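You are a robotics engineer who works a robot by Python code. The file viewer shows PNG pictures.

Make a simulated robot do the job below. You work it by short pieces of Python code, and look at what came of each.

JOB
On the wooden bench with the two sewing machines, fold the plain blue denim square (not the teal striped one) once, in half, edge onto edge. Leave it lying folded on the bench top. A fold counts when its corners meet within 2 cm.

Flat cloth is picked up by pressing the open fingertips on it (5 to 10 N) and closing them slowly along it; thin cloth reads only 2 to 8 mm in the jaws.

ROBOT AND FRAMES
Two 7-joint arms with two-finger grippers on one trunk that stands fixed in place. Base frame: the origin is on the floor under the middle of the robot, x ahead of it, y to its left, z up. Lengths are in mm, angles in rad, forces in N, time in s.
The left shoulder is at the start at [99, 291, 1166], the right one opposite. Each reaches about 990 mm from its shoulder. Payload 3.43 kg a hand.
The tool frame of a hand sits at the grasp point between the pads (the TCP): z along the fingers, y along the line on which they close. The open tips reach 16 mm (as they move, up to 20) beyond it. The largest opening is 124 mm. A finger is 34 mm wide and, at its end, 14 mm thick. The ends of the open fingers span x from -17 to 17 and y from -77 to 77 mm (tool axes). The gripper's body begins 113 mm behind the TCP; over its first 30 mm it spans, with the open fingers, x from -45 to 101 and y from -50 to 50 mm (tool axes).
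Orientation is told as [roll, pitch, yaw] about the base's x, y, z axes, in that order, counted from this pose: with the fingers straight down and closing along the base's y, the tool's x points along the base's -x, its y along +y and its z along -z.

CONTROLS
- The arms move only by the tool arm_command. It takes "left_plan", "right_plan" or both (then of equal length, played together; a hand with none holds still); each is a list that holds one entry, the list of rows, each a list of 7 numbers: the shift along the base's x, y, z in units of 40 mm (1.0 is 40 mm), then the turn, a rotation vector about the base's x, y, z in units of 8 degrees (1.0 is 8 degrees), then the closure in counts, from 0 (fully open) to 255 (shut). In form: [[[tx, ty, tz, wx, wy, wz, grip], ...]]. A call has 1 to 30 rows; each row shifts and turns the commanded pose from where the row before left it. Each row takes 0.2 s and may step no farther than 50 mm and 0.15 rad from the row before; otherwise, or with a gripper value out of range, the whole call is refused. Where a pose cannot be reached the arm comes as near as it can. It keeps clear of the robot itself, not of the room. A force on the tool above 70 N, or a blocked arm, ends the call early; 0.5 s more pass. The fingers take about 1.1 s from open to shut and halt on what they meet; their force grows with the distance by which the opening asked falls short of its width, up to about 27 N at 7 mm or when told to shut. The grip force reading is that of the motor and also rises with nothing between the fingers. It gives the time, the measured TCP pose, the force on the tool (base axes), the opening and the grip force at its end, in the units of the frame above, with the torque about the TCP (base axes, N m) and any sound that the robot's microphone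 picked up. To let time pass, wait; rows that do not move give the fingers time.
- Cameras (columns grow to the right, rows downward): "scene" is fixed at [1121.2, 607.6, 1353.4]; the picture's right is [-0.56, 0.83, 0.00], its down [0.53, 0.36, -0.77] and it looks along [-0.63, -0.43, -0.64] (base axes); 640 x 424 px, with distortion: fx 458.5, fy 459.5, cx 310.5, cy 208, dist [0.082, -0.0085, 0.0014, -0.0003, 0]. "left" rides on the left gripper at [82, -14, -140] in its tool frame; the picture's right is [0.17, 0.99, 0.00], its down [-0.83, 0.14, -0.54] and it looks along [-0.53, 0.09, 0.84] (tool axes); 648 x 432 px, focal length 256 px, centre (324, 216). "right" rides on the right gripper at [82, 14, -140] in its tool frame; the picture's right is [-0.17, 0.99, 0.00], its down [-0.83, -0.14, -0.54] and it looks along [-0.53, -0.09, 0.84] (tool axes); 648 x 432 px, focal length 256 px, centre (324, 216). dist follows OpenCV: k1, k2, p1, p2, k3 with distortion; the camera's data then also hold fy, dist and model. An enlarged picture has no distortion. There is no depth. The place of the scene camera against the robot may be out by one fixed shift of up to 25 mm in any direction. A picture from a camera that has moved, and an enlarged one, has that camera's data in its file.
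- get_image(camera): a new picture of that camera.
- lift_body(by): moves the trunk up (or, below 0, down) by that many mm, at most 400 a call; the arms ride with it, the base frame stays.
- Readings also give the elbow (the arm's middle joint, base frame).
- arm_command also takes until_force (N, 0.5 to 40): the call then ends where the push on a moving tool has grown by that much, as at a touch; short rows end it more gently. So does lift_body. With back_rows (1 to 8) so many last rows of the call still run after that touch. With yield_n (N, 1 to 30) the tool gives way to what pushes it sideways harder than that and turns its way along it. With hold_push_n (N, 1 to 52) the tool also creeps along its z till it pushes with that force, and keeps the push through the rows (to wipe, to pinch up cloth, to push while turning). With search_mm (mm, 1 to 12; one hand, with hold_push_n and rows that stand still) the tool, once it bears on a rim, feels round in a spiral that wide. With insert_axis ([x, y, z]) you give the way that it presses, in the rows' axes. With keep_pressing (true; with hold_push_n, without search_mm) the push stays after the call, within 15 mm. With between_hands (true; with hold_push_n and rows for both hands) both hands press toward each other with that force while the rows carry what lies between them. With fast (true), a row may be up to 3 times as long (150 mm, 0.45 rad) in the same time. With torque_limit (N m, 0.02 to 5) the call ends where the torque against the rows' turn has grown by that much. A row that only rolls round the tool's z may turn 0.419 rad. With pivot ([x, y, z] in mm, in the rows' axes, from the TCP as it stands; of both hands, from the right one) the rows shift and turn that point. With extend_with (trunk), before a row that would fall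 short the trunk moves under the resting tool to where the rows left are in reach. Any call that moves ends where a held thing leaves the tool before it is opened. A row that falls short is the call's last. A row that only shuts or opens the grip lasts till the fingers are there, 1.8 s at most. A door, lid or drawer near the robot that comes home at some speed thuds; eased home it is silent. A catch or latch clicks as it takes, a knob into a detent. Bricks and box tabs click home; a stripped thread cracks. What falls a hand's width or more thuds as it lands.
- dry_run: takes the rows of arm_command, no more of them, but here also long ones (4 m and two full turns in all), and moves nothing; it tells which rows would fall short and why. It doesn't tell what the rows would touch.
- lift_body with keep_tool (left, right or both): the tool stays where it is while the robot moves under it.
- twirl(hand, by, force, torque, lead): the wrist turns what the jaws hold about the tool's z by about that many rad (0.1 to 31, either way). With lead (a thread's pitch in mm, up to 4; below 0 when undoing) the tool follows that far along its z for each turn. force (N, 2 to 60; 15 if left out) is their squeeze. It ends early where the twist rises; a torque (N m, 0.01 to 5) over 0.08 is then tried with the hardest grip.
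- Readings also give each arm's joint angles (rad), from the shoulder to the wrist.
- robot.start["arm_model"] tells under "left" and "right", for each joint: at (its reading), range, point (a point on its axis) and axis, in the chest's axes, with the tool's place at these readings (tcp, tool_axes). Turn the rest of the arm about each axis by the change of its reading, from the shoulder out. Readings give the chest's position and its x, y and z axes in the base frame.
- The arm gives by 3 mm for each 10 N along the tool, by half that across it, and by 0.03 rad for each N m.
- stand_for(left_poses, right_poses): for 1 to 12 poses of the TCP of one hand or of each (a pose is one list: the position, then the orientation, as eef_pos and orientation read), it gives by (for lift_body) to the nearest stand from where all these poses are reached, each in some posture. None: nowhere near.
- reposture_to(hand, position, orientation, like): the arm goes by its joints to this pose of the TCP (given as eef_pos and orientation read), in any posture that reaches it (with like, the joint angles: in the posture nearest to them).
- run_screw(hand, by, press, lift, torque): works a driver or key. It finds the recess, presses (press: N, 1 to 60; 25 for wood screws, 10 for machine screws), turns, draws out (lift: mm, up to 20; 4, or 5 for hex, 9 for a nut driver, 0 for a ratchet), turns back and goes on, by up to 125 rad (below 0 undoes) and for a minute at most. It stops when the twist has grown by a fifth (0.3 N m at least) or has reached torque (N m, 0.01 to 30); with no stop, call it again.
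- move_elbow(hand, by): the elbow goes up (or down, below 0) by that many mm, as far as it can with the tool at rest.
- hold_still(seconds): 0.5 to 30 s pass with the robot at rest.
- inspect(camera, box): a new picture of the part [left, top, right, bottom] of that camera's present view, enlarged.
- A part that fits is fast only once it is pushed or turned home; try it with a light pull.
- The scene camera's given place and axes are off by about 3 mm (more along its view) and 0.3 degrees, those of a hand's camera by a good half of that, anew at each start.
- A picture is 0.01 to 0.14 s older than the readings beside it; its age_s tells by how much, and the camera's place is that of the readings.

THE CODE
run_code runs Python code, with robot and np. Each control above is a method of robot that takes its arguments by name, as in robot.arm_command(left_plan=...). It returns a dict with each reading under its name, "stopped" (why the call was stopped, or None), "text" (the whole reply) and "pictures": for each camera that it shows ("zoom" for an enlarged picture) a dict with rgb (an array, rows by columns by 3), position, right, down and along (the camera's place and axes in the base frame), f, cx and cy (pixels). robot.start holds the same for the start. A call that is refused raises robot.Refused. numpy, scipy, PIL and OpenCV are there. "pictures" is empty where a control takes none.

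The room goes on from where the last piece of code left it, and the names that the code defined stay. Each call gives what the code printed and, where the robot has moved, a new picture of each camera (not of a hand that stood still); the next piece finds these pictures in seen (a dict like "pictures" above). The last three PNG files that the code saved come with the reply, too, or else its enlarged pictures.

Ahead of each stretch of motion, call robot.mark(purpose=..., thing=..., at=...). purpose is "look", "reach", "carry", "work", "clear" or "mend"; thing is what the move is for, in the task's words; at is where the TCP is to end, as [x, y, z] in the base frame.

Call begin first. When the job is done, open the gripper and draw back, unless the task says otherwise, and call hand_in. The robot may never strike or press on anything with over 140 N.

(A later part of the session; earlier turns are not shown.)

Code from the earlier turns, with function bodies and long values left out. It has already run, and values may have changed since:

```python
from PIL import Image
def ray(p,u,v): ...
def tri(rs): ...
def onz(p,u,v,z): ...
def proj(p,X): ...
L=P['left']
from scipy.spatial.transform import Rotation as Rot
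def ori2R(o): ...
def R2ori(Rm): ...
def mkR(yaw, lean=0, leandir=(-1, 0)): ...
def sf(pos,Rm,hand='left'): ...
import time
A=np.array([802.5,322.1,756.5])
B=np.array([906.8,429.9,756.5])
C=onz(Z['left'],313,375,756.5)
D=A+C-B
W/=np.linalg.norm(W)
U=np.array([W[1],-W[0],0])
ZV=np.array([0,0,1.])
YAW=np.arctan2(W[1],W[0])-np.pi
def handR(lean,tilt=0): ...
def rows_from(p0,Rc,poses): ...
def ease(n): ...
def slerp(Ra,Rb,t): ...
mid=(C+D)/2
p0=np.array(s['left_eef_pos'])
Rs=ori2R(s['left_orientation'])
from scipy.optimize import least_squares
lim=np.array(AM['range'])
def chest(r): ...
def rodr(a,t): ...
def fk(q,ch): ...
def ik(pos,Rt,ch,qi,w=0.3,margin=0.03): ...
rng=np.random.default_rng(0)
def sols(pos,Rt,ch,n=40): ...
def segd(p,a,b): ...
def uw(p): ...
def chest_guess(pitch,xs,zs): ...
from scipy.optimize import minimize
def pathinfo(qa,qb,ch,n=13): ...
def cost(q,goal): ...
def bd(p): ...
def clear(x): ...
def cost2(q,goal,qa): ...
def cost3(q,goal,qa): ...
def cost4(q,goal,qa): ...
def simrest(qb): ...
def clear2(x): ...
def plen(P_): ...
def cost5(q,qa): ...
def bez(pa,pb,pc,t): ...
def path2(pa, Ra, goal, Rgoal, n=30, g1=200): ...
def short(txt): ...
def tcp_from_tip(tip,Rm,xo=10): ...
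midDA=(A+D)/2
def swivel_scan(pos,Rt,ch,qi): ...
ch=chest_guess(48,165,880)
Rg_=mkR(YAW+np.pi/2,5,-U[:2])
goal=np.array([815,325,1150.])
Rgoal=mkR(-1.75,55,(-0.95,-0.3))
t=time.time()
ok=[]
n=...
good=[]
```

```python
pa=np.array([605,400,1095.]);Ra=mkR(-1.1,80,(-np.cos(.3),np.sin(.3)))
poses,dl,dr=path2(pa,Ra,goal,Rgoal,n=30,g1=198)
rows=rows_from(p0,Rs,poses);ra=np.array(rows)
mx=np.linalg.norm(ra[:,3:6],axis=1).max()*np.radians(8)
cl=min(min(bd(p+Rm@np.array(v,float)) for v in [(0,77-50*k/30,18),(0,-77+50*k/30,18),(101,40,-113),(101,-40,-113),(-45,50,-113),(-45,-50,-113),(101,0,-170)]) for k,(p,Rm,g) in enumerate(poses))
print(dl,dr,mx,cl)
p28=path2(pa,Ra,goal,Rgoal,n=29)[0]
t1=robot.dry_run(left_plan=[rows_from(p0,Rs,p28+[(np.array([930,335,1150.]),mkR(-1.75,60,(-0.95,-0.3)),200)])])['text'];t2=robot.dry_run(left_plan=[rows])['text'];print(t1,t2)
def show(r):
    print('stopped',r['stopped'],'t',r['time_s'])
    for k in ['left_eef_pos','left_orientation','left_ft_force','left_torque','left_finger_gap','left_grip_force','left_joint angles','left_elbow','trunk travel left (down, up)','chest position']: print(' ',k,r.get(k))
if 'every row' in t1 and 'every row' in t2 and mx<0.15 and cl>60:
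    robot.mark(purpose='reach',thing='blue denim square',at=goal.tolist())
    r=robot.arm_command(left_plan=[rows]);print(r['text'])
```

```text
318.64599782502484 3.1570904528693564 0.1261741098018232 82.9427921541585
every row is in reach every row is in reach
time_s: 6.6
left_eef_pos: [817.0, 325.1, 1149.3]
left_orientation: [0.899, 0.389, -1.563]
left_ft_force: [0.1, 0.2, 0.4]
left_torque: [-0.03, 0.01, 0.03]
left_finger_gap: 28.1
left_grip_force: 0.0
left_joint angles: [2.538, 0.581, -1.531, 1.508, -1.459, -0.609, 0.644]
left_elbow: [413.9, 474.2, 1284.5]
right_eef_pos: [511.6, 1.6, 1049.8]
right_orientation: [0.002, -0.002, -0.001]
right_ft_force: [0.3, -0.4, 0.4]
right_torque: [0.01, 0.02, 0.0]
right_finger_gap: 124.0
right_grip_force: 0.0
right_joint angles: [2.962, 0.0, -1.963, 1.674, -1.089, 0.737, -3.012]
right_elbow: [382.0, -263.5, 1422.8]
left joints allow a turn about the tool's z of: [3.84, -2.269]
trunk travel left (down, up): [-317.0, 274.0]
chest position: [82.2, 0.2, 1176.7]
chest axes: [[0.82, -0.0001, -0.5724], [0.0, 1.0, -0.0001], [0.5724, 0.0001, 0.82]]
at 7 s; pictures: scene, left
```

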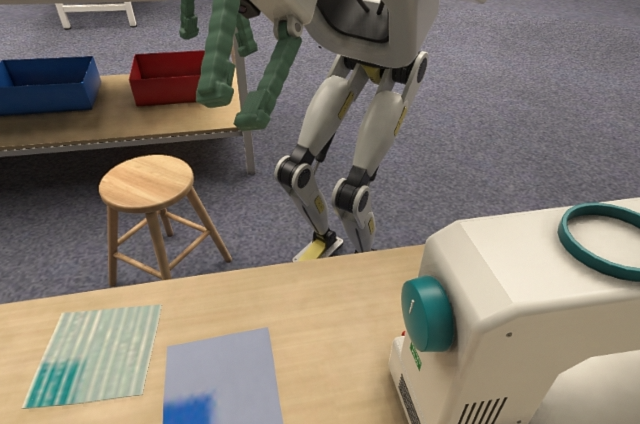

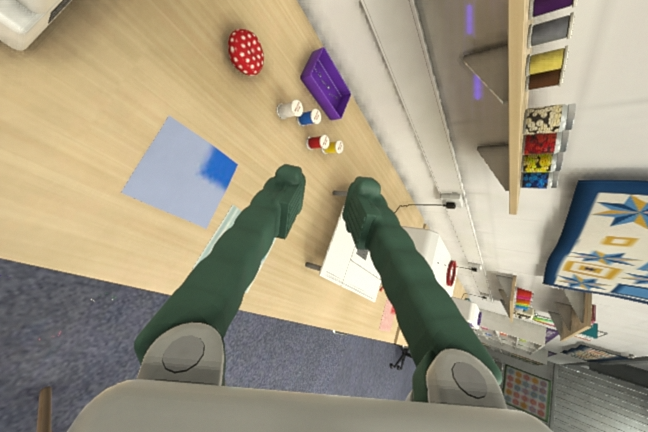

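```python
r1=r
def zoom(cam,box,name):
    p=robot.inspect(camera=cam,box=box)['pictures']['zoom'];Image.fromarray(p['rgb']).save(name);return p
Z2=zoom('left',[90,105,285,235],'a.png')
Z3=zoom('scene',[170,40,310,140],'b.png')
Z4=zoom('left',[250,150,400,250],'c.png')
import cv2
def quad(p,z=756.5):
    rgb=p['rgb'].astype(int);m=((rgb[...,2]-rgb[...,0])>0).astype(np.uint8)
    n,lab,st,_=cv2.connectedComponentsWithStats(m);k=1+np.argmax(st[1:,4])
    c=max(cv2.findContours((lab==k).astype(np.uint8),cv2.RETR_EXTERNAL,cv2.CHAIN_APPROX_NONE)[0],key=len)
    return cv2.approxPolyDP(c,6,True)[:,0,:],c[:,0,:]
q4,c=quad(Z2);print(q4.tolist())
for q in q4: print(onz(Z2,*q,756.5),uw(onz(Z2,*q,756.5)))
print([uw(x) for x in (A,B,C,D)])
```

```text
[[262, 36], [104, 290], [385, 410], [491, 197]]
[906.84 430.86 756.5 ] [352.13 940.21 756.5 ]
[803.37 324.16 756.5 ] [351.96 791.59 756.5 ]
[911.27 221.28 756.5 ] [501.05 792.67 756.5 ]
[1015.39  328.48  756.5 ] [501.33 942.12 756.5 ]
[array([352.77, 789.5 , 756.5 ]), array([352.77, 939.5 , 756.5 ]), array([503.33, 940.98, 756.5 ]), array([503.33, 790.98, 756.5 ])]
at 7 s; pictures: a.png, b.png, c.png
```

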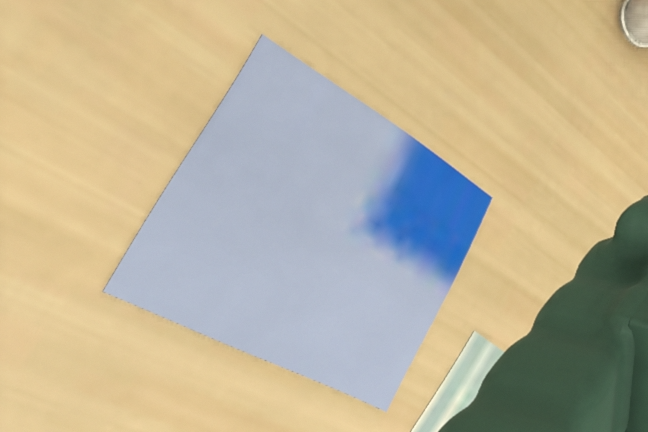

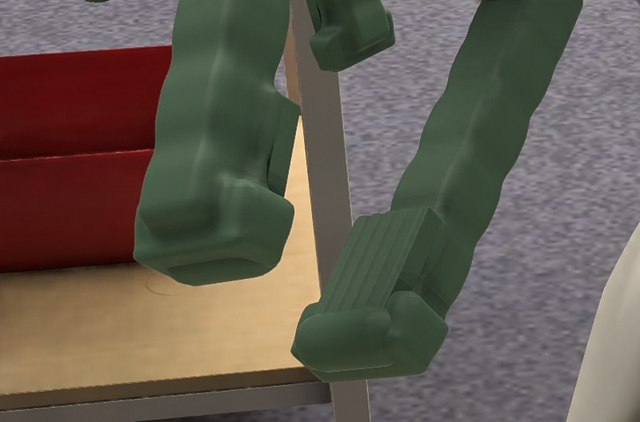

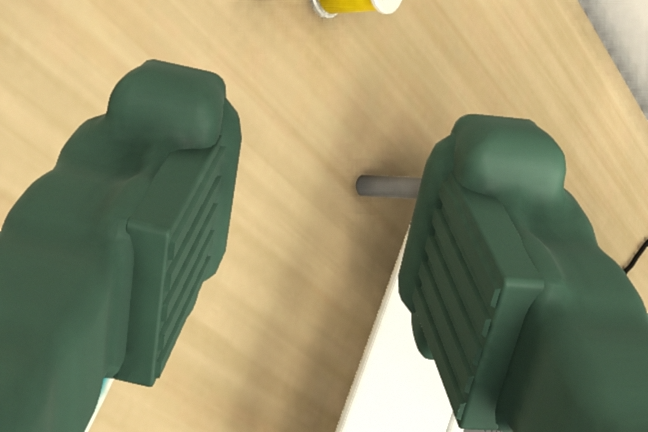

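```python
def cur(r): return np.array(r['left_eef_pos'],float),ori2R(r['left_orientation']),np.array(r['left_joint angles'])
pc,Rc,qc=cur(r1)
for pitch_end in (42,55):
    qq=qc.copy()
    for t in (0.33,0.67,1):
        ch=chest_guess(35+(pitch_end-35)*t,100+68*t,1165-300*t);qq,e=ik(pc-ZV*300*t,Rc,ch,qq,w=1,margin=0.0);x=fk(qq,ch);print(pitch_end,qq,round(e,1),uw(x[2][3]).round(),round(clear2(x)))
robot.mark(purpose='reach',thing='blue denim square',at=[817,325,920])
r=robot.lift_body(by=-230);print(r['text'])
```

```text
42 [ 2.65  0.61 -1.62  1.62 -1.47 -0.56  0.75] 0.0 [ -30.  645. 1204.] 113
42 [ 2.77  0.63 -1.71  1.72 -1.47 -0.51  0.85] 0.0 [ -28.  657. 1120.] 94
42 [ 2.88  0.64 -1.78  1.82 -1.47 -0.47  0.93] 0.0 [ -25.  667. 1037.] 61
55 [ 2.73  0.61 -1.62  1.62 -1.47 -0.56  0.75] 0.0 [ -30.  645. 1204.] 113
55 [ 2.92  0.63 -1.71  1.72 -1.47 -0.51  0.85] 0.0 [ -28.  657. 1120.] 94
55 [ 2.97  0.71 -1.61  1.81 -1.47 -0.56  0.82] 23.0 [-35. 686. 996.] 52
time_s: 9.9
left_eef_pos: [817.1, 324.6, 917.5]
left_orientation: [0.895, 0.39, -1.56]
left_ft_force: [0.2, -0.3, -0.1]
left_torque: [-0.03, -0.01, 0.01]
left_finger_gap: 28.1
left_grip_force: 0.1
left_joint angles: [2.951, 0.632, -1.773, 1.777, -1.463, -0.461, 0.902]
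left_elbow: [442.0, 491.3, 1100.1]
right_eef_pos: [513.5, 1.0, 817.6]
right_orientation: [0.008, -0.003, -0.001]
right_ft_force: [0.1, 0.2, 0.9]
right_torque: [0.0, -0.03, 0.02]
right_finger_gap: 124.0
right_grip_force: 0.0
right_joint angles: [2.955, 0.07, -1.562, 1.815, -1.459, 0.569, -2.929]
right_elbow: [485.1, -286.4, 1136.5]
trunk travel left (down, up): [-87.0, 504.0]
chest position: [148.0, 0.1, 939.5]
chest axes: [[0.6942, 0.0, -0.7197], [0.0, 1.0, 0.0], [0.7197, 0.0, 0.6942]]
at 10 s; pictures: scene, right, left
```

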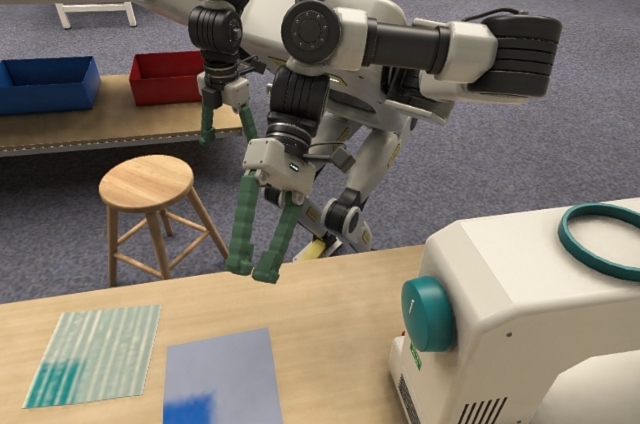

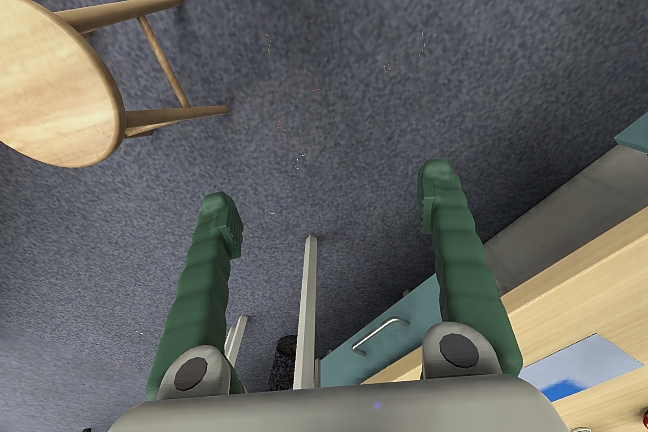

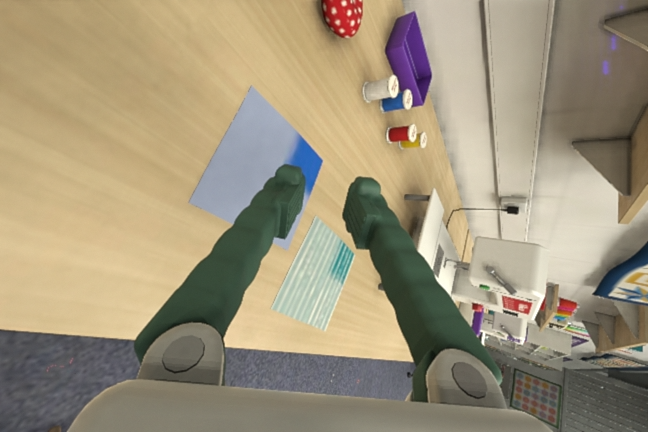

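```python
r2=r;pc,Rc,qc=cur(r2);ch2=chest(r2)
print(fk(qc,ch2)[0],pc)
def foldposes(ln,tilt,lw=0):
    Rg_=handR(ln);Re_=handR(ln,tilt)
    tg_=tcp_from_tip(mid-22*U,Rg_);te_=tcp_from_tip(mid-115*U+10*ZV,Re_)
    return [(tg_+ZV*40,Rg_,198),(tg_,Rg_,198)]+[(tg_+(te_-tg_)*t+ZV*55*np.sin(np.pi*t),slerp(Rg_,Re_,t),255) for t in (.25,.5,.75,1)]
for ln in (33,38,42,46,50,55):
    print('CD',ln,robot.dry_run(left_plan=[rows_from(pc,Rc,foldposes(ln,30))])['text'][:230])
for ln in (0,8,15,20):
    Rg_=mkR(YAW+np.pi/2,ln,-U[:2]);Re_=Rot.from_rotvec(np.cross(ZV,-W)*np.radians(20)).as_matrix()@Rg_
    tg_=midDA+22*W-Rg_[:,2]*18;te_=midDA+115*W+10*ZV-Re_[:,2]*18
    poses=[(tg_+ZV*40,Rg_,100),(tg_,Rg_,100)]+[(tg_+(te_-tg_)*t+ZV*55*np.sin(np.pi*t),slerp(Rg_,Re_,t),100) for t in (.25,.5,.75,1)]
    print('DA',ln,robot.dry_run(left_plan=[rows_from(pc,Rc,poses)])['text'][:230])
lim_soft=lim.copy();lim[1,0]=-0.02
for nm,ch in (('now',ch2),('low',chest_guess(49.5,184,845))):
  for ln in (36,42,48):
    qq=qc.copy();pp,RR=pc,Rc;print(nm,ln)
    for (p,Rm,g) in foldposes(ln,30):
        for t in (0.33,0.67,1): qq,e=ik(pp+(p-pp)*t,slerp(RR,Rm,t),ch,qq,w=0.5,margin=0.02)
        pp,RR=p,Rm;x=fk(qq,ch);print('    ',qq,round(e,1),uw(x[2][3]).round())
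```

```text
[817.46 325.3  916.76] [817.1 324.6 917.5]
CD 33 left hand would fall short: row 1 (row 1: the arm would meet the robot's body; short by 21.0 mm and 0.105 rad; another posture of the arm reaches the last pose; with extend_with the robot looks for a place from which the rows are 
CD 38 left hand would fall short: row 1 (row 1: the arm would meet the robot's body; short by 15.0 mm and 0.07 rad; another posture of the arm reaches the last pose; with extend_with the robot looks for a place from which the rows are i
CD 42 left hand would fall short: row 1 (row 1: the arm would meet the robot's body; short by 9.0 mm and 0.052 rad; another posture of the arm reaches the last pose; with extend_with the robot looks for a place from which the rows are i
CD 46 left hand would fall short: row 1 (row 1: the arm would meet the robot's body; short by 5.0 mm and 0.017 rad; another posture of the arm reaches the last pose; with extend_with the robot looks for a place from which the rows are i
CD 50 every row is in reach
CD 55 every row is in reach
DA 0 left hand would fall short: row 1, 2, 3, 4, 5, 6 (row 1: joint 1, 5 at its end (1 is at the shoulder); short by 117.0 mm and 1.292 rad; another posture of the arm reaches the last pose; with extend_with the robot looks for a place
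DA 8 left hand would fall short: row 1, 2, 3, 4, 5 (row 1: joint 3 at its end (1 is at the shoulder); short by 11.0 mm and 0.122 rad; another posture of the arm reaches the last pose; with extend_with the robot looks for a place from w
DA 15 every row is in reach
DA 20 every row is in reach
now 36
     [ 2.66  0.   -1.79  0.42 -1.45 -0.27 -0.42] 21.0 [ 203.  558. 1025.]
     [ 2.41  0.02 -0.7   0.32 -1.19 -1.34 -0.99] 0.0 [200. 578. 963.]
     [ 2.24  0.06 -0.15  0.69 -1.45 -1.77 -0.9 ] 0.0 [179. 602. 905.]
     [ 2.03  0.    0.13  1.15 -1.2  -1.95 -1.28] 0.0 [179. 584. 824.]
     [ 1.87  0.    0.19  1.42 -1.04 -1.89 -1.46] 0.0 [163. 571. 767.]
     [ 1.71  0.    0.28  1.61 -0.98 -1.77 -1.53] 0.0 [139. 552. 711.]
now 42
     [ 2.49  0.   -0.9   0.33 -1.33 -1.23 -0.8 ] 0.0 [205. 568. 988.]
     [ 2.41  0.03 -0.93  0.42 -1.34 -1.22 -0.74] 0.0 [200. 579. 958.]
     [ 2.16  0.05 -0.19  0.84 -1.45 -1.83 -0.88] 0.0 [180. 597. 875.]
     [ 2.02  0.    0.08  1.15 -1.4  -1.97 -1.06] 0.0 [179. 582. 821.]
     [ 1.88  0.    0.17  1.41 -1.34 -1.91 -1.15] 0.0 [164. 571. 770.]
     [ 1.73  0.03  0.24  1.58 -1.39 -1.78 -1.09] 0.0 [135. 562. 719.]
now 48
     [ 2.62  0.   -1.78  0.55 -1.45 -0.5  -0.29] 5.1 [ 205.  559. 1014.]
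     [ 2.49  0.02 -1.45  0.52 -1.44 -0.85 -0.4 ] 0.0 [205. 571. 974.]
     [ 2.69  0.18 -1.85  0.94 -1.45 -0.46 -0.  ] 0.0 [ 152.  605. 1037.]
     [ 2.73  0.34 -1.8   1.21 -1.44 -0.5   0.16] 0.0 [  98.  638. 1049.]
     [ 2.72  0.49 -1.78  1.44 -1.4  -0.59  0.3 ] 0.0 [  48.  666. 1038.]
     [ 2.66  0.64 -1.78  1.64 -1.29 -0.71  0.39] 0.0 [   0.  688. 1010.]
low 36
     [ 2.93  0.   -2.15  0.6  -1.45  0.13 -0.27] 23.4 [ 198.  559. 1011.]
     [ 2.86  0.   -2.1   0.58 -1.45  0.05 -0.26] 15.3 [206. 566. 988.]
     [ 2.95  0.12 -2.03  0.74 -1.45  0.03 -0.18] 2.1 [ 165.  587. 1022.]
     [ 2.95  0.35 -1.81  1.05 -1.45 -0.17 -0.05] 12.6 [  93.  639. 1021.]
     [ 2.94  0.53 -1.74  1.34 -1.43 -0.25  0.12] 0.0 [  33.  671. 1009.]
     [ 2.88  0.72 -1.71  1.6  -1.32 -0.35  0.23] 0.0 [-26. 698. 976.]
low 42
     [ 2.92  0.   -2.13  0.67 -1.45  0.01 -0.21] 15.2 [ 199.  559. 1011.]
     [ 2.86  0.   -2.09  0.67 -1.45 -0.06 -0.19] 7.8 [206. 566. 988.]
     [ 2.95  0.15 -2.    0.89 -1.45 -0.11 -0.07] 4.2 [ 156.  595. 1022.]
     [ 2.95  0.35 -1.83  1.15 -1.45 -0.27  0.05] 14.2 [  93.  640. 1020.]
     [ 2.95  0.51 -1.77  1.41 -1.45 -0.35  0.22] 0.0 [  39.  668. 1011.]
     [ 2.89  0.68 -1.76  1.65 -1.35 -0.46  0.34] 0.0 [-14. 694. 981.]
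low 48
     [ 2.93  0.   -2.14  0.76 -1.45 -0.1  -0.12] 9.6 [ 199.  559. 1011.]
     [ 2.86  0.   -2.11  0.76 -1.45 -0.16 -0.09] 3.2 [206. 566. 988.]
     [ 2.95  0.15 -2.02  0.99 -1.45 -0.22  0.04] 6.1 [ 155.  597. 1021.]
     [ 2.95  0.34 -1.86  1.22 -1.45 -0.37  0.13] 17.1 [  97.  638. 1020.]
     [ 2.95  0.49 -1.82  1.47 -1.45 -0.45  0.31] 6.2 [  47.  665. 1012.]
     [ 2.91  0.63 -1.82  1.69 -1.39 -0.56  0.46] 0.0 [  2. 689. 988.]
at 10 s; pictures: scene
```

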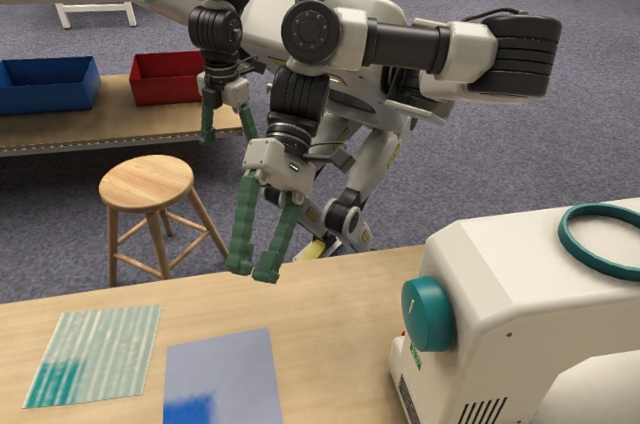

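```python
def tool_pt(p,u,v,pos,Rm,x):
    o,d=ray(p,u,v);o=Rm.T@(o-pos);d=Rm.T@d;return o+d*(x-o[0])/d[0]
for x in (10,13,16): print(x,tool_pt(L,183,353,p0,Rs,x),tool_pt(L,469,379,p0,Rs,x))
pc1,Rc1,_=cur(r1)
for uv in [(148,60),(215,75),(462,115),(530,120)]: print(uv,tool_pt(Z4,*uv,pc1,Rc1,14))
for uv in [(241,125),(430,150)]: print('lip',uv,tool_pt(Z4,*uv,pc1,Rc1,9))
for uv in [(167,232),(503,290)]: print('pad',uv,tool_pt(Z4,*uv,pc1,Rc1,10))
for uv in [(400/2,313/2),(442/2,313/2),(862/2,381/2),(897/2,392/2)]: print('open',uv,tool_pt(L,*uv,p0,Rs,14))
UE=502.0;WM=866.5   # edge CD in bench coordinates
def P3(u,w,z): return u*U+w*W+z*ZV
LEAN=45;Rg=handR(LEAN)
pin=P3(UE-21,WM-4,778.5);hov=pin+ZV*13-W*5
def approach(n=14):
    out=[]
    for t in ease(n):
        out.append((bez(pc,hov+np.array([-40,0,45.]),hov,t),slerp(Rc,Rg,min(1,t*1.1)),198))
    return out
rows=rows_from(pc,Rc,approach())
print(robot.dry_run(left_plan=[rows_from(pc,Rc,approach()+[(pin,Rg,198)])])['text'])
print(np.linalg.norm(np.array(rows)[:,3:6],axis=1).max()*np.radians(8))
```

```text
10 [  10.    -40.24 -102.17] [  10.     39.72 -102.36]
13 [  13.    -39.18 -103.72] [  13.     37.44 -103.9 ]
16 [  16.    -38.11 -105.26] [  16.     35.16 -105.43]
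(148, 60) [ 14.   -29.69  27.05]
(215, 75) [ 14.   -18.92  25.18]
(462, 115) [14.   20.82 24.46]
(530, 120) [14.   32.42 26.75]
lip (241, 125) [  9.   -13.81  19.06]
lip (430, 150) [ 9.   16.34 20.38]
pad (167, 232) [ 10.   -21.16 -18.12]
pad (503, 290) [ 10.    22.02 -20.72]
open (200.0, 156.5) [ 14.   -82.34  16.02]
open (221.0, 156.5) [ 14.   -71.17  21.19]
open (431.0, 190.5) [14.   71.47 19.31]
open (448.5, 196.0) [14.   82.28 14.65]
left hand would fall short: row 14 (row 14: the arm would meet the robot's body; short by 5.0 mm and 0.0 rad; another posture of the arm reaches the last pose; with extend_with the robot looks for a place from which the rows are in reach)
0.08648038766032823
at 10 s; pictures: scene
```

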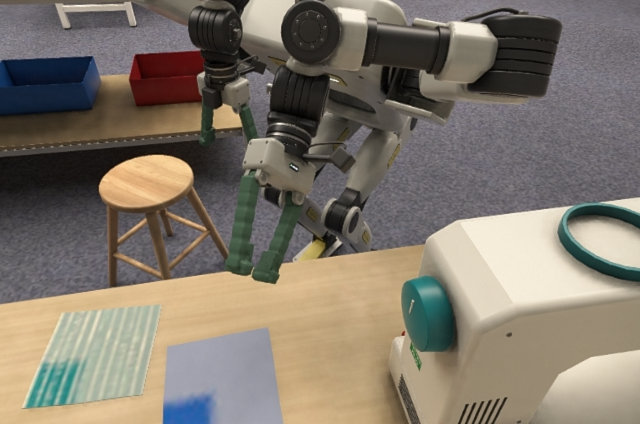

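```python
def handR2(lean,tilt=0,dyaw=0):
    return Rot.from_rotvec(np.cross(ZV,-U)*np.radians(tilt)).as_matrix()@Rot.from_euler('z',dyaw,degrees=True).as_matrix()@handR(lean)
lim[1,0]=-0.4
def margin(pos,Rt,ch,q3max=-1.25):
    # largest common margin to the limits of joints 1,2,5 with the elbow out/up
    def con(x):
        p,Rm,_=fk(x[:7],ch);return np.r_[(p-pos)/100,Rot.from_matrix(Rm@Rt.T).as_rotvec()]
    cons=[{'type':'eq','fun':con},{'type':'ineq','fun':lambda x:np.array([x[1]-x[7],2.967-x[0]-x[7],x[4]+1.466-x[7],q3max-x[2],x[2]+2.56])}]
    r=minimize(lambda x:-x[7],np.array([2.6,0.05,-1.6,0.7,-1.4,-0.6,-0.3,0]),method='SLSQP',constraints=cons,options={'maxiter':80})
    return r.x[7] if np.abs(con(r.x)).max()<1e-3 else np.nan,r.x[:7]
for dz in (0,-35,-70):
    f=dz/-230
    ch=chest_guess(46+11*f,162+62*f,925+dz*1.03)
    for ln,dy in ((42,0),(45,0),(48,0),(51,0),(42,-5),(45,-5),(45,-8)):
        out=[]
        for (u,z,tl) in ((UE-21,778.5,0),(UE-24,800,0),(UE-45,825,8),(UE-75,835,18),(UE-115,795,35)):
            m,q=margin(P3(u,WM-4,z),handR2(ln,tl,dy),ch);out.append(m)
        print(dz,ln,dy,np.round(out,3).tolist())
```

```text
0 42 0 [-0.013, -0.023, 0.138, 0.151, 0.306]
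0 45 0 [0.019, 0.013, 0.138, 0.148, 0.291]
0 48 0 [0.04, 0.013, 0.134, 0.143, 0.274]
0 51 0 [0.03, 0.015, 0.127, 0.138, 0.254]
0 42 -5 [0.054, 0.043, 0.166, 0.175, 0.362]
0 45 -5 [0.07, 0.062, 0.166, 0.173, 0.352]
0 45 -8 [0.11, 0.104, 0.176, 0.191, 0.396]
-35 42 0 [-0.015, -0.03, 0.088, 0.083, 0.224]
-35 45 0 [-0.012, -0.025, 0.087, 0.08, 0.209]
-35 48 0 [-0.001, -0.009, 0.086, 0.075, 0.192]
-35 51 0 [0.007, 0.001, 0.085, 0.071, 0.173]
-35 42 -5 [0.044, 0.034, 0.098, 0.106, 0.274]
-35 45 -5 [0.061, 0.054, 0.099, 0.103, 0.262]
-35 45 -8 [0.102, 0.095, 0.108, 0.121, 0.3]
-70 42 0 [-0.05, -0.048, 0.022, 0.017, 0.145]
-70 45 0 [-0.027, -0.04, 0.022, 0.014, 0.131]
-70 48 0 [-0.011, -0.02, 0.021, 0.01, 0.114]
-70 51 0 [-0.002, -0.009, 0.019, 0.005, 0.096]
-70 42 -5 [0.035, 0.023, 0.033, 0.038, 0.19]
-70 45 -5 [0.052, 0.043, 0.033, 0.036, 0.178]
-70 45 -8 [0.092, 0.068, 0.043, 0.053, 0.212]
at 10 s; pictures: none, as the robot has not moved
```

```python
Rg=handR2(44,0,-4)
pin=P3(UE-21,WM-4,778.5);hov=pin+ZV*14-W*3
ap=approach(13);rows=rows_from(pc,Rc,ap)
t1=robot.dry_run(left_plan=[rows_from(pc,Rc,ap+[(pin-ZV*4,Rg,198)])])['text'];print(t1)
if 'every row' in t1:
    robot.mark(purpose='reach',thing='edge of the blue denim square',at=pin.round(1).tolist())
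    r=robot.arm_command(left_plan=[rows]);show(r);print(hov,R2ori(Rg))
    Z5=zoom('left',[174,100,474,300],'a.png');Z6=zoom('scene',[110,300,290,420],'b.png')
```

```text
every row is in reach
stopped None t 12.9
  left_eef_pos [945.2, 283.8, 791.4]
  left_orientation [0.001, 0.766, -2.417]
  left_ft_force [0.6, 0.3, -0.5]
  left_torque [-0.01, -0.01, -0.01]
  left_finger_gap 28.1
  left_grip_force 0.0
  left_joint angles [2.679, 0.009, -2.061, 0.653, -1.344, -0.178, -0.227]
  left_elbow [532.9, 266.7, 1024.9]
  trunk travel left (down, up) [-87.0, 504.0]
  chest position [148.3, 0.0, 939.4]
[943.33 283.24 792.5 ] [ 0.    0.77 -2.41]
at 13 s; pictures: scene, left, a.png, b.png
```

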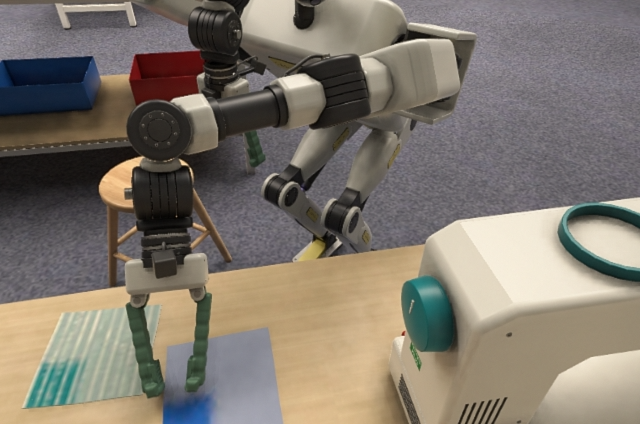

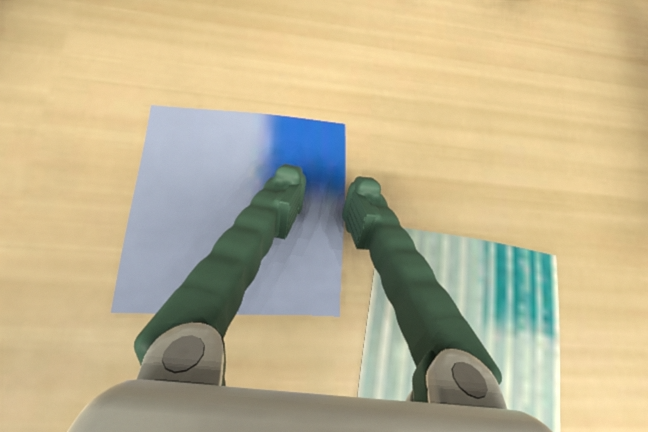

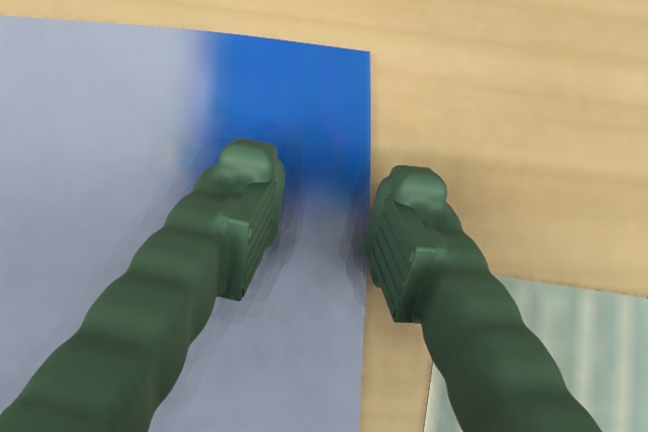

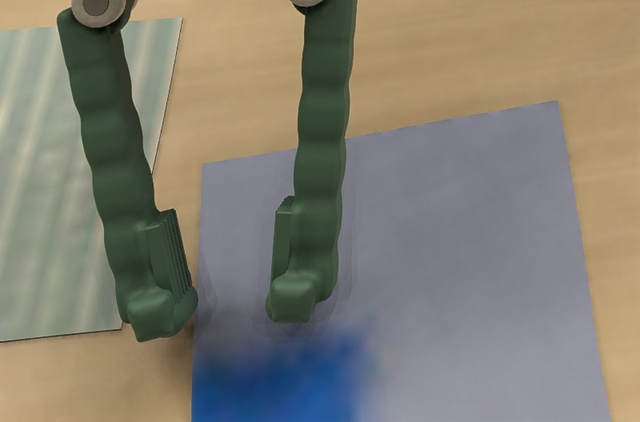

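```python
r3=r;pc,Rc,qc=cur(r3)
Z7=zoom('left',[70,85,430,325],'a.png')
q4,c=quad(Z7)
for q in q4: print(q,uw(onz(Z7,*q,756.5)))
rgb=Z7['rgb'].astype(int);m=(rgb[...,2]-rgb[...,0])>0
print([uw(onz(Z7,x,np.argmax(m[:,x])-0.5,756.5))[:2].round(1).tolist() for x in range(160,495,30)])
rgb=Z5['rgb'].astype(int);m=(rgb[...,2]-rgb[...,0])>0
print([uw(onz(Z5,np.max(np.nonzero(m[y,:374])[0])+0.5,y,756.5))[:2].round(1).tolist() for y in range(60,430,40)])
print('tcp',uw(pc))
for nm,v in [('outer lip',(-9,-14,17)),('outer low',(-13,-22,18)),('inner lip',(-9,14,17)),('inner low',(-13,22,18))]:
    v=np.array(v,float);v[1]*=-1;print(nm,uw(pc+Rc@v),proj(Z5,pc+Rc@v))
print('teal',[uw(onz(Z5,*q,756.5)) for q in [(433,365),(425,430),(500,276)]])
```

```text
[146  38] [349.25 938.41 756.5 ]
[ 74 408] [349.37 788.27 756.5 ]
[153 410] [376.44 788.24 756.5 ]
[141 431] [373.5  780.87 756.5 ]
[220 423] [400.69 784.22 756.5 ]
[254 431] [413.25 781.66 756.5 ]
[255 408] [412.59 789.85 756.5 ]
[264 410] [415.96 789.21 756.5 ]
[274 389] [418.72 796.93 756.5 ]
[265 376] [414.83 801.6  756.5 ]
[278 381] [419.86 799.91 756.5 ]
[291 373] [424.37 803.02 756.5 ]
[311 328] [430.13 820.38 756.5 ]
[326 318] [435.54 824.53 756.5 ]
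[329 325] [436.97 821.85 756.5 ]
[330 305] [436.6  829.73 756.5 ]
[349 271] [442.86 843.8  756.5 ]
[349 293] [443.64 834.89 756.5 ]
[357 297] [446.96 833.45 756.5 ]
[298 411] [428.51 789.16 756.5 ]
[484 415] [500.62 789.4  756.5 ]
[495 245] [503.09 858.5  756.5 ]
[517 292] [513.11 838.96 756.5 ]
[541 296] [523.55 837.81 756.5 ]
[558 340] [531.03 819.87 756.5 ]
[545 431] [525.7  783.89 756.5 ]
[559 431] [531.51 784.01 756.5 ]
[564 339] [533.62 820.39 756.5 ]
[573 348] [537.52 816.86 756.5 ]
[594 336] [546.75 822.17 756.5 ]
[610 361] [553.61 812.17 756.5 ]
[604 369] [550.92 808.83 756.5 ]
[646 419] [568.72 789.43 756.5 ]
[647 327] [570.57 826.96 756.5 ]
[626 303] [561.36 836.76 756.5 ]
[599 301] [549.19 837.   756.5 ]
[620 296] [558.71 839.63 756.5 ]
[604 265] [551.72 852.76 756.5 ]
[560 255] [531.85 855.95 756.5 ]
[590 246] [545.45 860.8  756.5 ]
[577 228] [539.58 868.49 756.5 ]
[561 222] [532.29 870.69 756.5 ]
[558 232] [530.94 866.09 756.5 ]
[550 221] [527.3  870.79 756.5 ]
[568 217] [535.49 873.18 756.5 ]
[556 180] [529.97 889.84 756.5 ]
[517 167] [512.03 894.42 756.5 ]
[494 206] [502.15 875.71 756.5 ]
[493  69] [499.77 941.05 756.5 ]
[[354.7, 939.3], [366.9, 939.4], [379.2, 939.9], [391.7, 940.5], [404.4, 941.1], [417.2, 941.6], [430.2, 942.2], [443.5, 942.3], [456.9, 942.4], [470.5, 942.0], [484.4, 941.6], [498.4, 941.1]]
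[[501.3, 937.2], [501.7, 920.6], [502.2, 904.6], [502.6, 889.0], [504.2, 873.9], [504.6, 859.2], [501.8, 844.7], [501.5, 830.7], [501.2, 817.2], [500.9, 804.0]]
tcp [481.96 861.2  791.4 ]
outer lip [496.34 865.39 772.92] [359.58 231.35]
outer low [504.15 862.58 769.43] [380.36 243.4 ]
inner lip [468.42 867.57 772.9 ] [275.09 218.86]
inner low [460.28 866.01 769.4 ] [249.68 224.28]
teal [array([526.71, 823.33, 756.5 ]), array([524.04, 801.47, 756.5 ]), array([551.73, 856.31, 756.5 ])]
at 13 s; pictures: a.png
```

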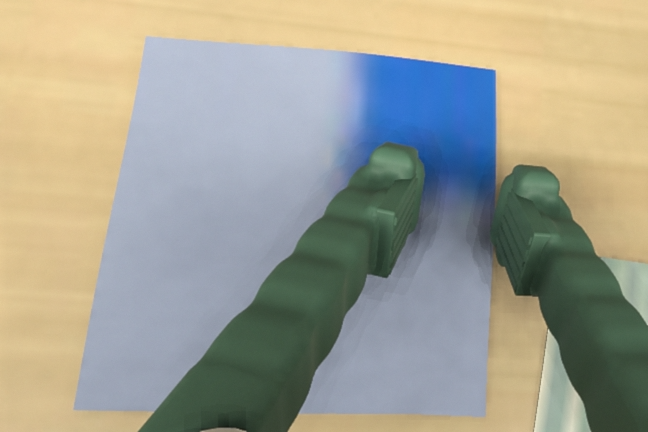

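```python
def row(d,g,w=(0,0,0)): return [*map(float,np.array(d)/40),*map(float,np.array(w)/np.radians(8)),float(g)]
rows=[row(-1.0*U+0.4*W-2.3*ZV,198)]*3+[row(-0.9*ZV,198)]*14
print(robot.dry_run(left_plan=[rows])['text'])
r=robot.arm_command(left_plan=[rows],until_force=3.0);show(r);print(uw(cur(r)[0]))
Z5=zoom('left',[234,140,414,260],'a.png');Z6=zoom('scene',[110,320,260,420],'b.png')
```

```text
every row is in reach
stopped stopped in row 7 (left hand): the force on the tool changed by as much as was asked; the commanded pose now lies on the row's line, as far along as the tool got t 14.8
  left_eef_pos [943.1, 285.5, 783.6]
  left_orientation [0.003, 0.768, -2.414]
  left_ft_force [0.8, 0.6, 0.2]
  left_torque [0.01, 0.03, 0.01]
  left_finger_gap 28.1
  left_grip_force 0.1
  left_joint angles [2.674, 0.03, -2.056, 0.691, -1.34, -0.197, -0.208]
  left_elbow [533.9, 272.8, 1027.8]
  trunk travel left (down, up) [-89.0, 502.0]
  chest position [148.2, 0.1, 939.4]
[479.26 860.96 783.6 ]
at 15 s; pictures: scene, left, a.png, b.png
```

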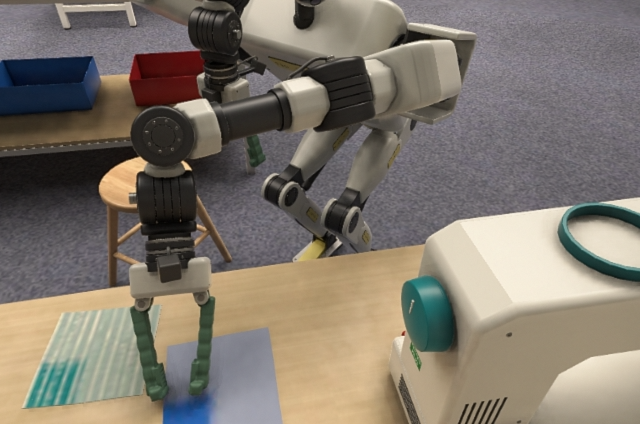

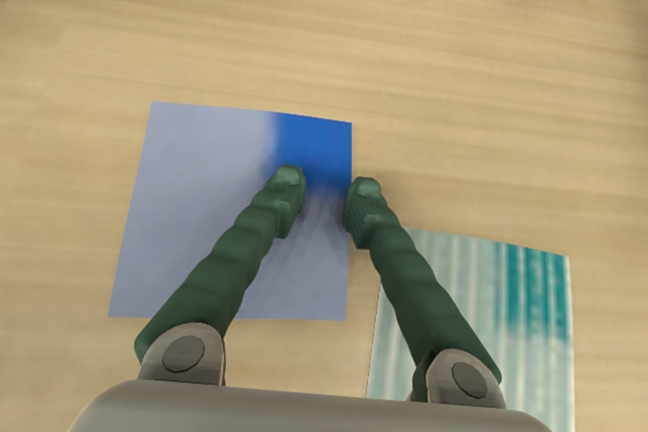

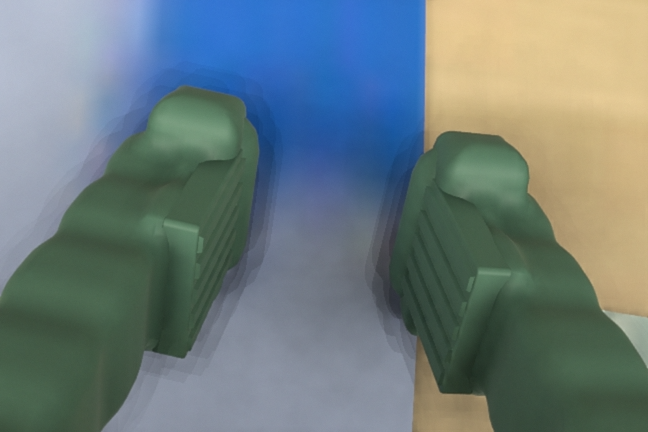

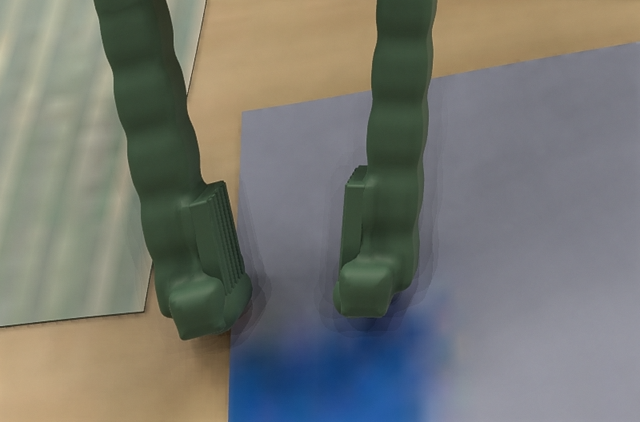

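```python
rows=[row(-0.6*ZV,198)]*3+[row([0,0,0],198)]*3
r=robot.arm_command(left_plan=[rows]);show(r);print(uw(cur(r)[0]))
print('force uwz',uw(np.array(r['left_ft_force'])),'torque',uw(np.array(r['left_torque'])))
Z5=zoom('left',[234,140,414,260],'a.png');Z6=zoom('scene',[110,320,260,420],'b.png')
```

```text
stopped None t 16.1
  left_eef_pos [942.9, 285.5, 783.5]
  left_orientation [0.003, 0.771, -2.416]
  left_ft_force [1.3, 0.7, 3.4]
  left_torque [0.03, 0.01, -0.04]
  left_finger_gap 28.1
  left_grip_force 0.0
  left_joint angles [2.674, 0.03, -2.056, 0.695, -1.34, -0.199, -0.206]
  left_elbow [538.8, 274.9, 1025.8]
  trunk travel left (down, up) [-89.0, 502.0]
  chest position [147.9, 0.0, 939.4]
[479.12 860.82 783.5 ]
force uwz [0.45 1.41 3.4 ] torque [ 0.01  0.03 -0.04]
at 16 s; pictures: scene, a.png, b.png
```

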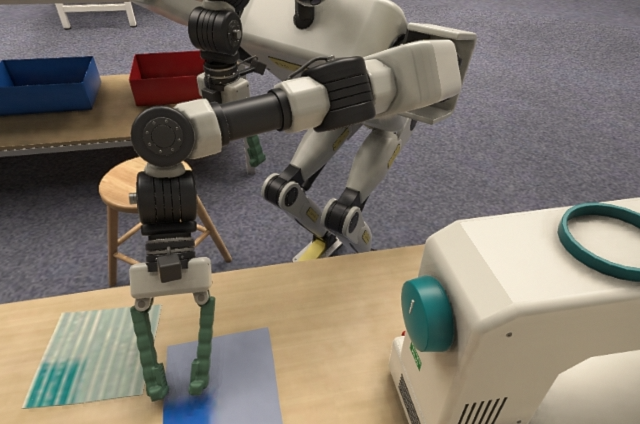

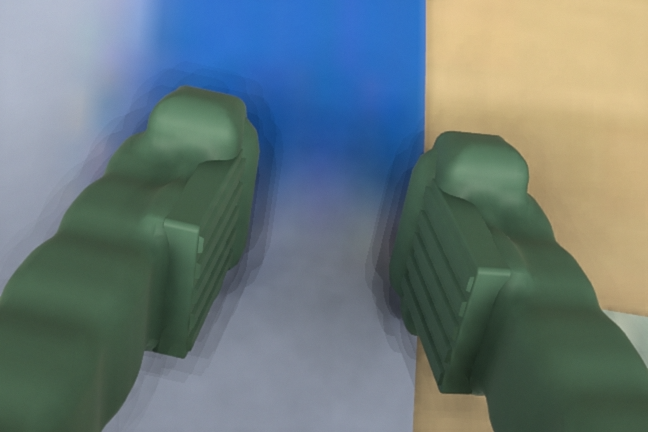

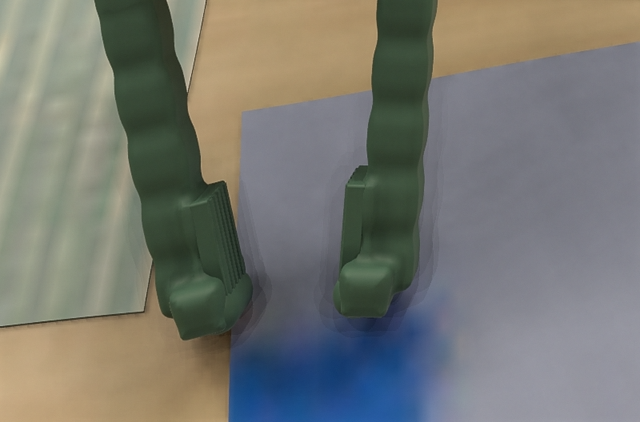

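```python
robot.mark(purpose='work',thing='blue denim square (pinch its edge)',at=cur(r)[0].round(1).tolist())
rows=[row(-1.0*ZV,198)]*2+[row([0,0,0],198)]
for g in (205,212,219,226,233,240,247,255):
    rows+=[row(-0.1*ZV,g),row(-0.1*ZV,g)]
rows+=[row([0,0,0],255)]*3
r=robot.arm_command(left_plan=[rows]);show(r);print(uw(cur(r)[0]))
print('force uwz',uw(np.array(r['left_ft_force'])),'torque',uw(np.array(r['left_torque'])))
Z5=zoom('left',[234,140,414,260],'a.png');Z6=zoom('scene',[110,310,290,424],'b.png')
```

```text
stopped None t 49.8
  left_eef_pos [942.2, 285.5, 782.0]
  left_orientation [0.005, 0.766, -2.411]
  left_ft_force [1.1, 0.2, 6.7]
  left_torque [0.01, 0.0, 0.0]
  left_finger_gap 0.0
  left_grip_force 26.9
  left_joint angles [2.67, 0.03, -2.053, 0.691, -1.339, -0.201, -0.204]
  left_elbow [533.2, 275.9, 1023.0]
  trunk travel left (down, up) [-89.0, 502.0]
  chest position [147.7, -0.1, 939.5]
[478.62 860.34 782.  ]
force uwz [0.65 0.91 6.7 ] torque [0.01 0.01 0.  ]
at 50 s; pictures: scene, left, a.png, b.png
```

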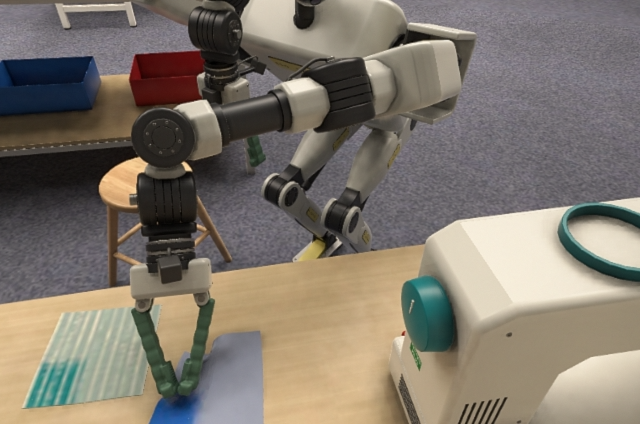

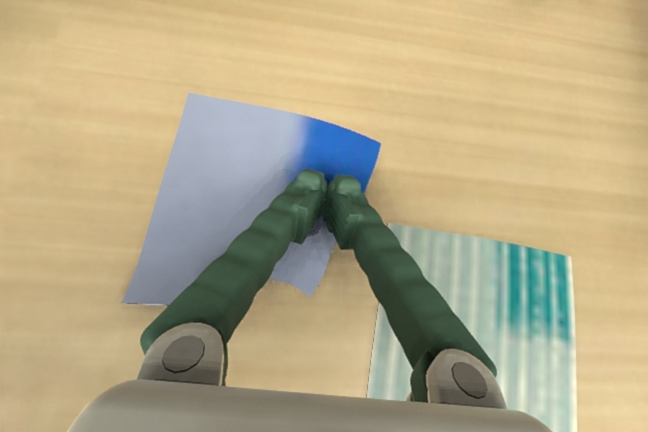

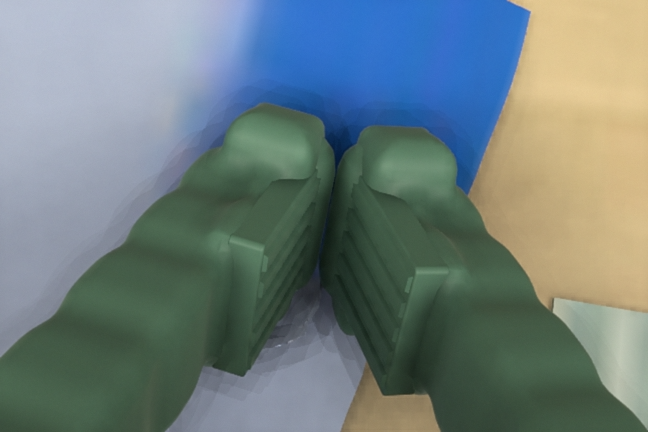

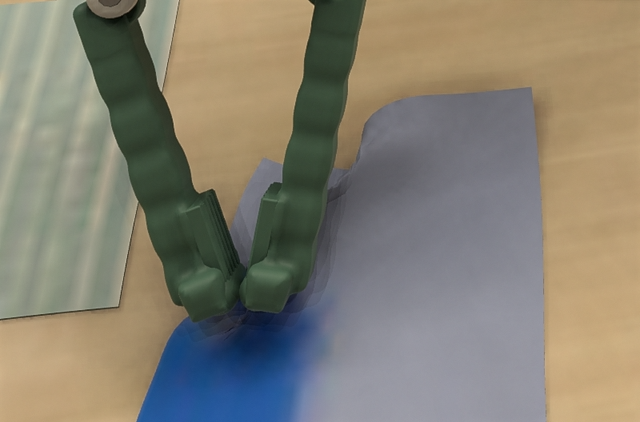

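```python
r4=r
Za=zoom('scene',[140,365,215,415],'a.png');Zb=zoom('left',[110,80,410,320],'b.png');Zc=zoom('right',[500,310,648,410],'c.png')
for q in [(189,93),(123,302),(381,144),(311,295)]: print(uw(onz(seen['left'],*q,757)))
```

```text
[376.89 946.91 757.  ]
[358.34 796.75 757.  ]
[525.29 921.28 757.  ]
[476.23 804.82 757.  ]
at 50 s; pictures: a.png, b.png, c.png
```

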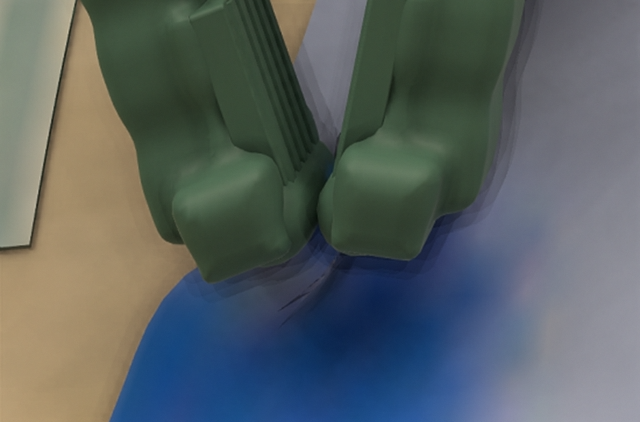

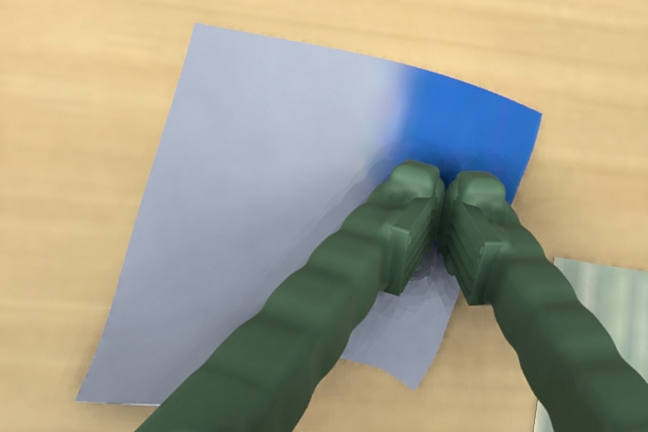

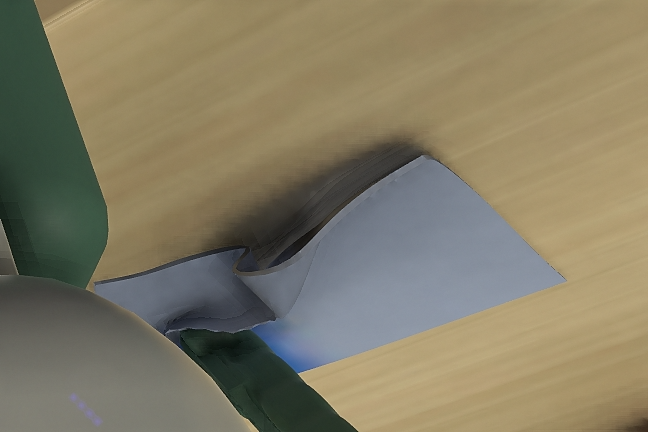

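```python
def zoomR(box,name,ang=180):
    p=robot.inspect(camera='right',box=box)['pictures']['zoom'];im=Image.fromarray(p['rgb']).rotate(ang);im=im.resize((im.width*3//2,im.height*3//2),Image.LANCZOS);im.save(name);return p
Zc=zoomR([515,350,590,400],'c.png')
pc,Rc,qc=cur(r4)
print(proj(Zc,pc),proj(Zc,pc+Rc@np.array([-13,0,17.])))
Za=zoom('left',[285,195,375,255],'a.png')
```

```text
[310.99 456.05] [231.62 329.42]
at 50 s; pictures: c.png, a.png
```

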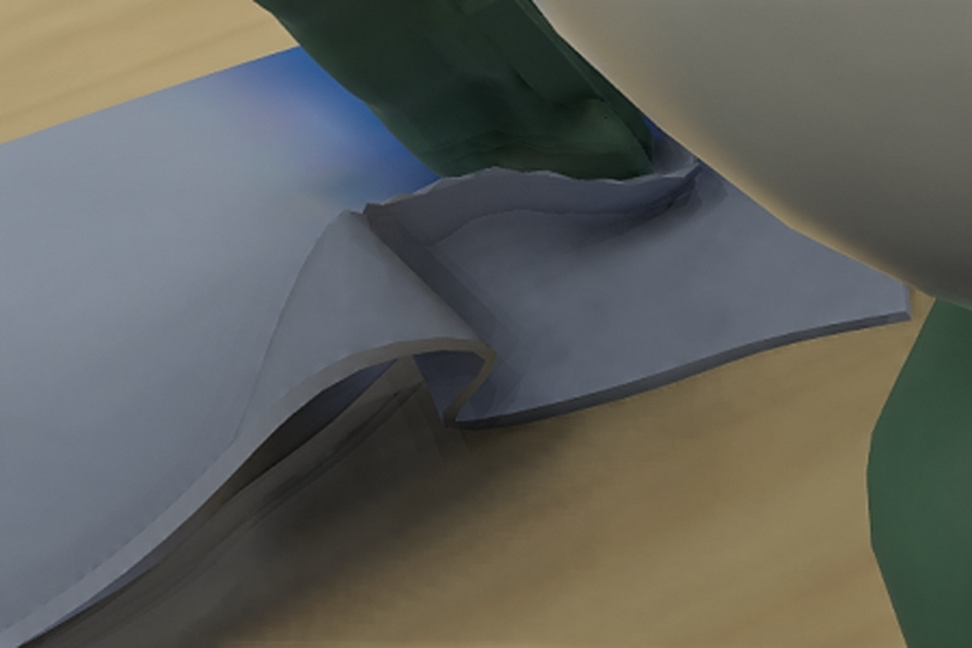

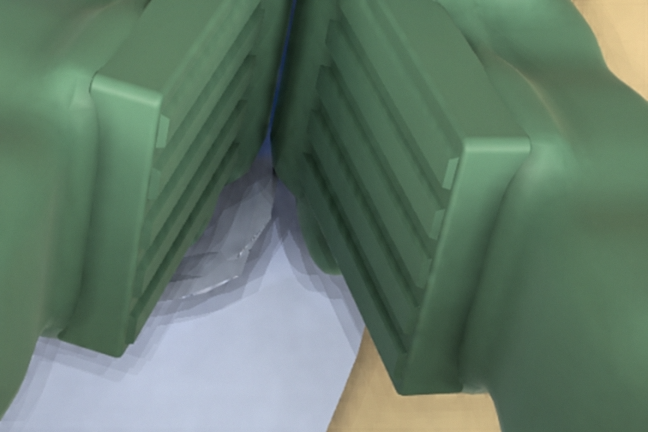

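```python
robot.mark(purpose='work',thing='blue denim square (lift its edge)',at=(pc+ZV*16-U*4).round(1).tolist())
rows=[row(3*ZV,255),row(4*ZV-0.5*U,255),row(5*ZV-1*U,255),row(5*ZV-1.5*U,255),row(3*ZV-1*U,255)]
r=robot.arm_command(left_plan=[rows]);show(r);print(uw(cur(r)[0]))
Zc=zoomR([510,335,645,425],'c.png');Zb=zoom('scene',[110,310,290,424],'b.png')
```

```text
stopped stopped in row 5 (left hand): the force on the tool passed its limit at 95 N (the readings are from after the stop); the commanded pose is now the measured one t 51.2
  left_eef_pos [941.0, 288.0, 790.9]
  left_orientation [0.003, 0.763, -2.414]
  left_ft_force [0.4, -0.4, -0.4]
  left_torque [-0.01, -0.02, 0.0]
  left_finger_gap 0.0
  left_grip_force 25.6
  left_joint angles [2.688, 0.035, -2.044, 0.698, -1.354, -0.195, -0.211]
  left_elbow [533.8, 279.1, 1031.6]
  trunk travel left (down, up) [-89.0, 502.0]
  chest position [148.1, 0.1, 939.4]
[476.02 861.3  790.9 ]
at 51 s; hardest force stop 95 N; pictures: scene, left, c.png, b.png
```

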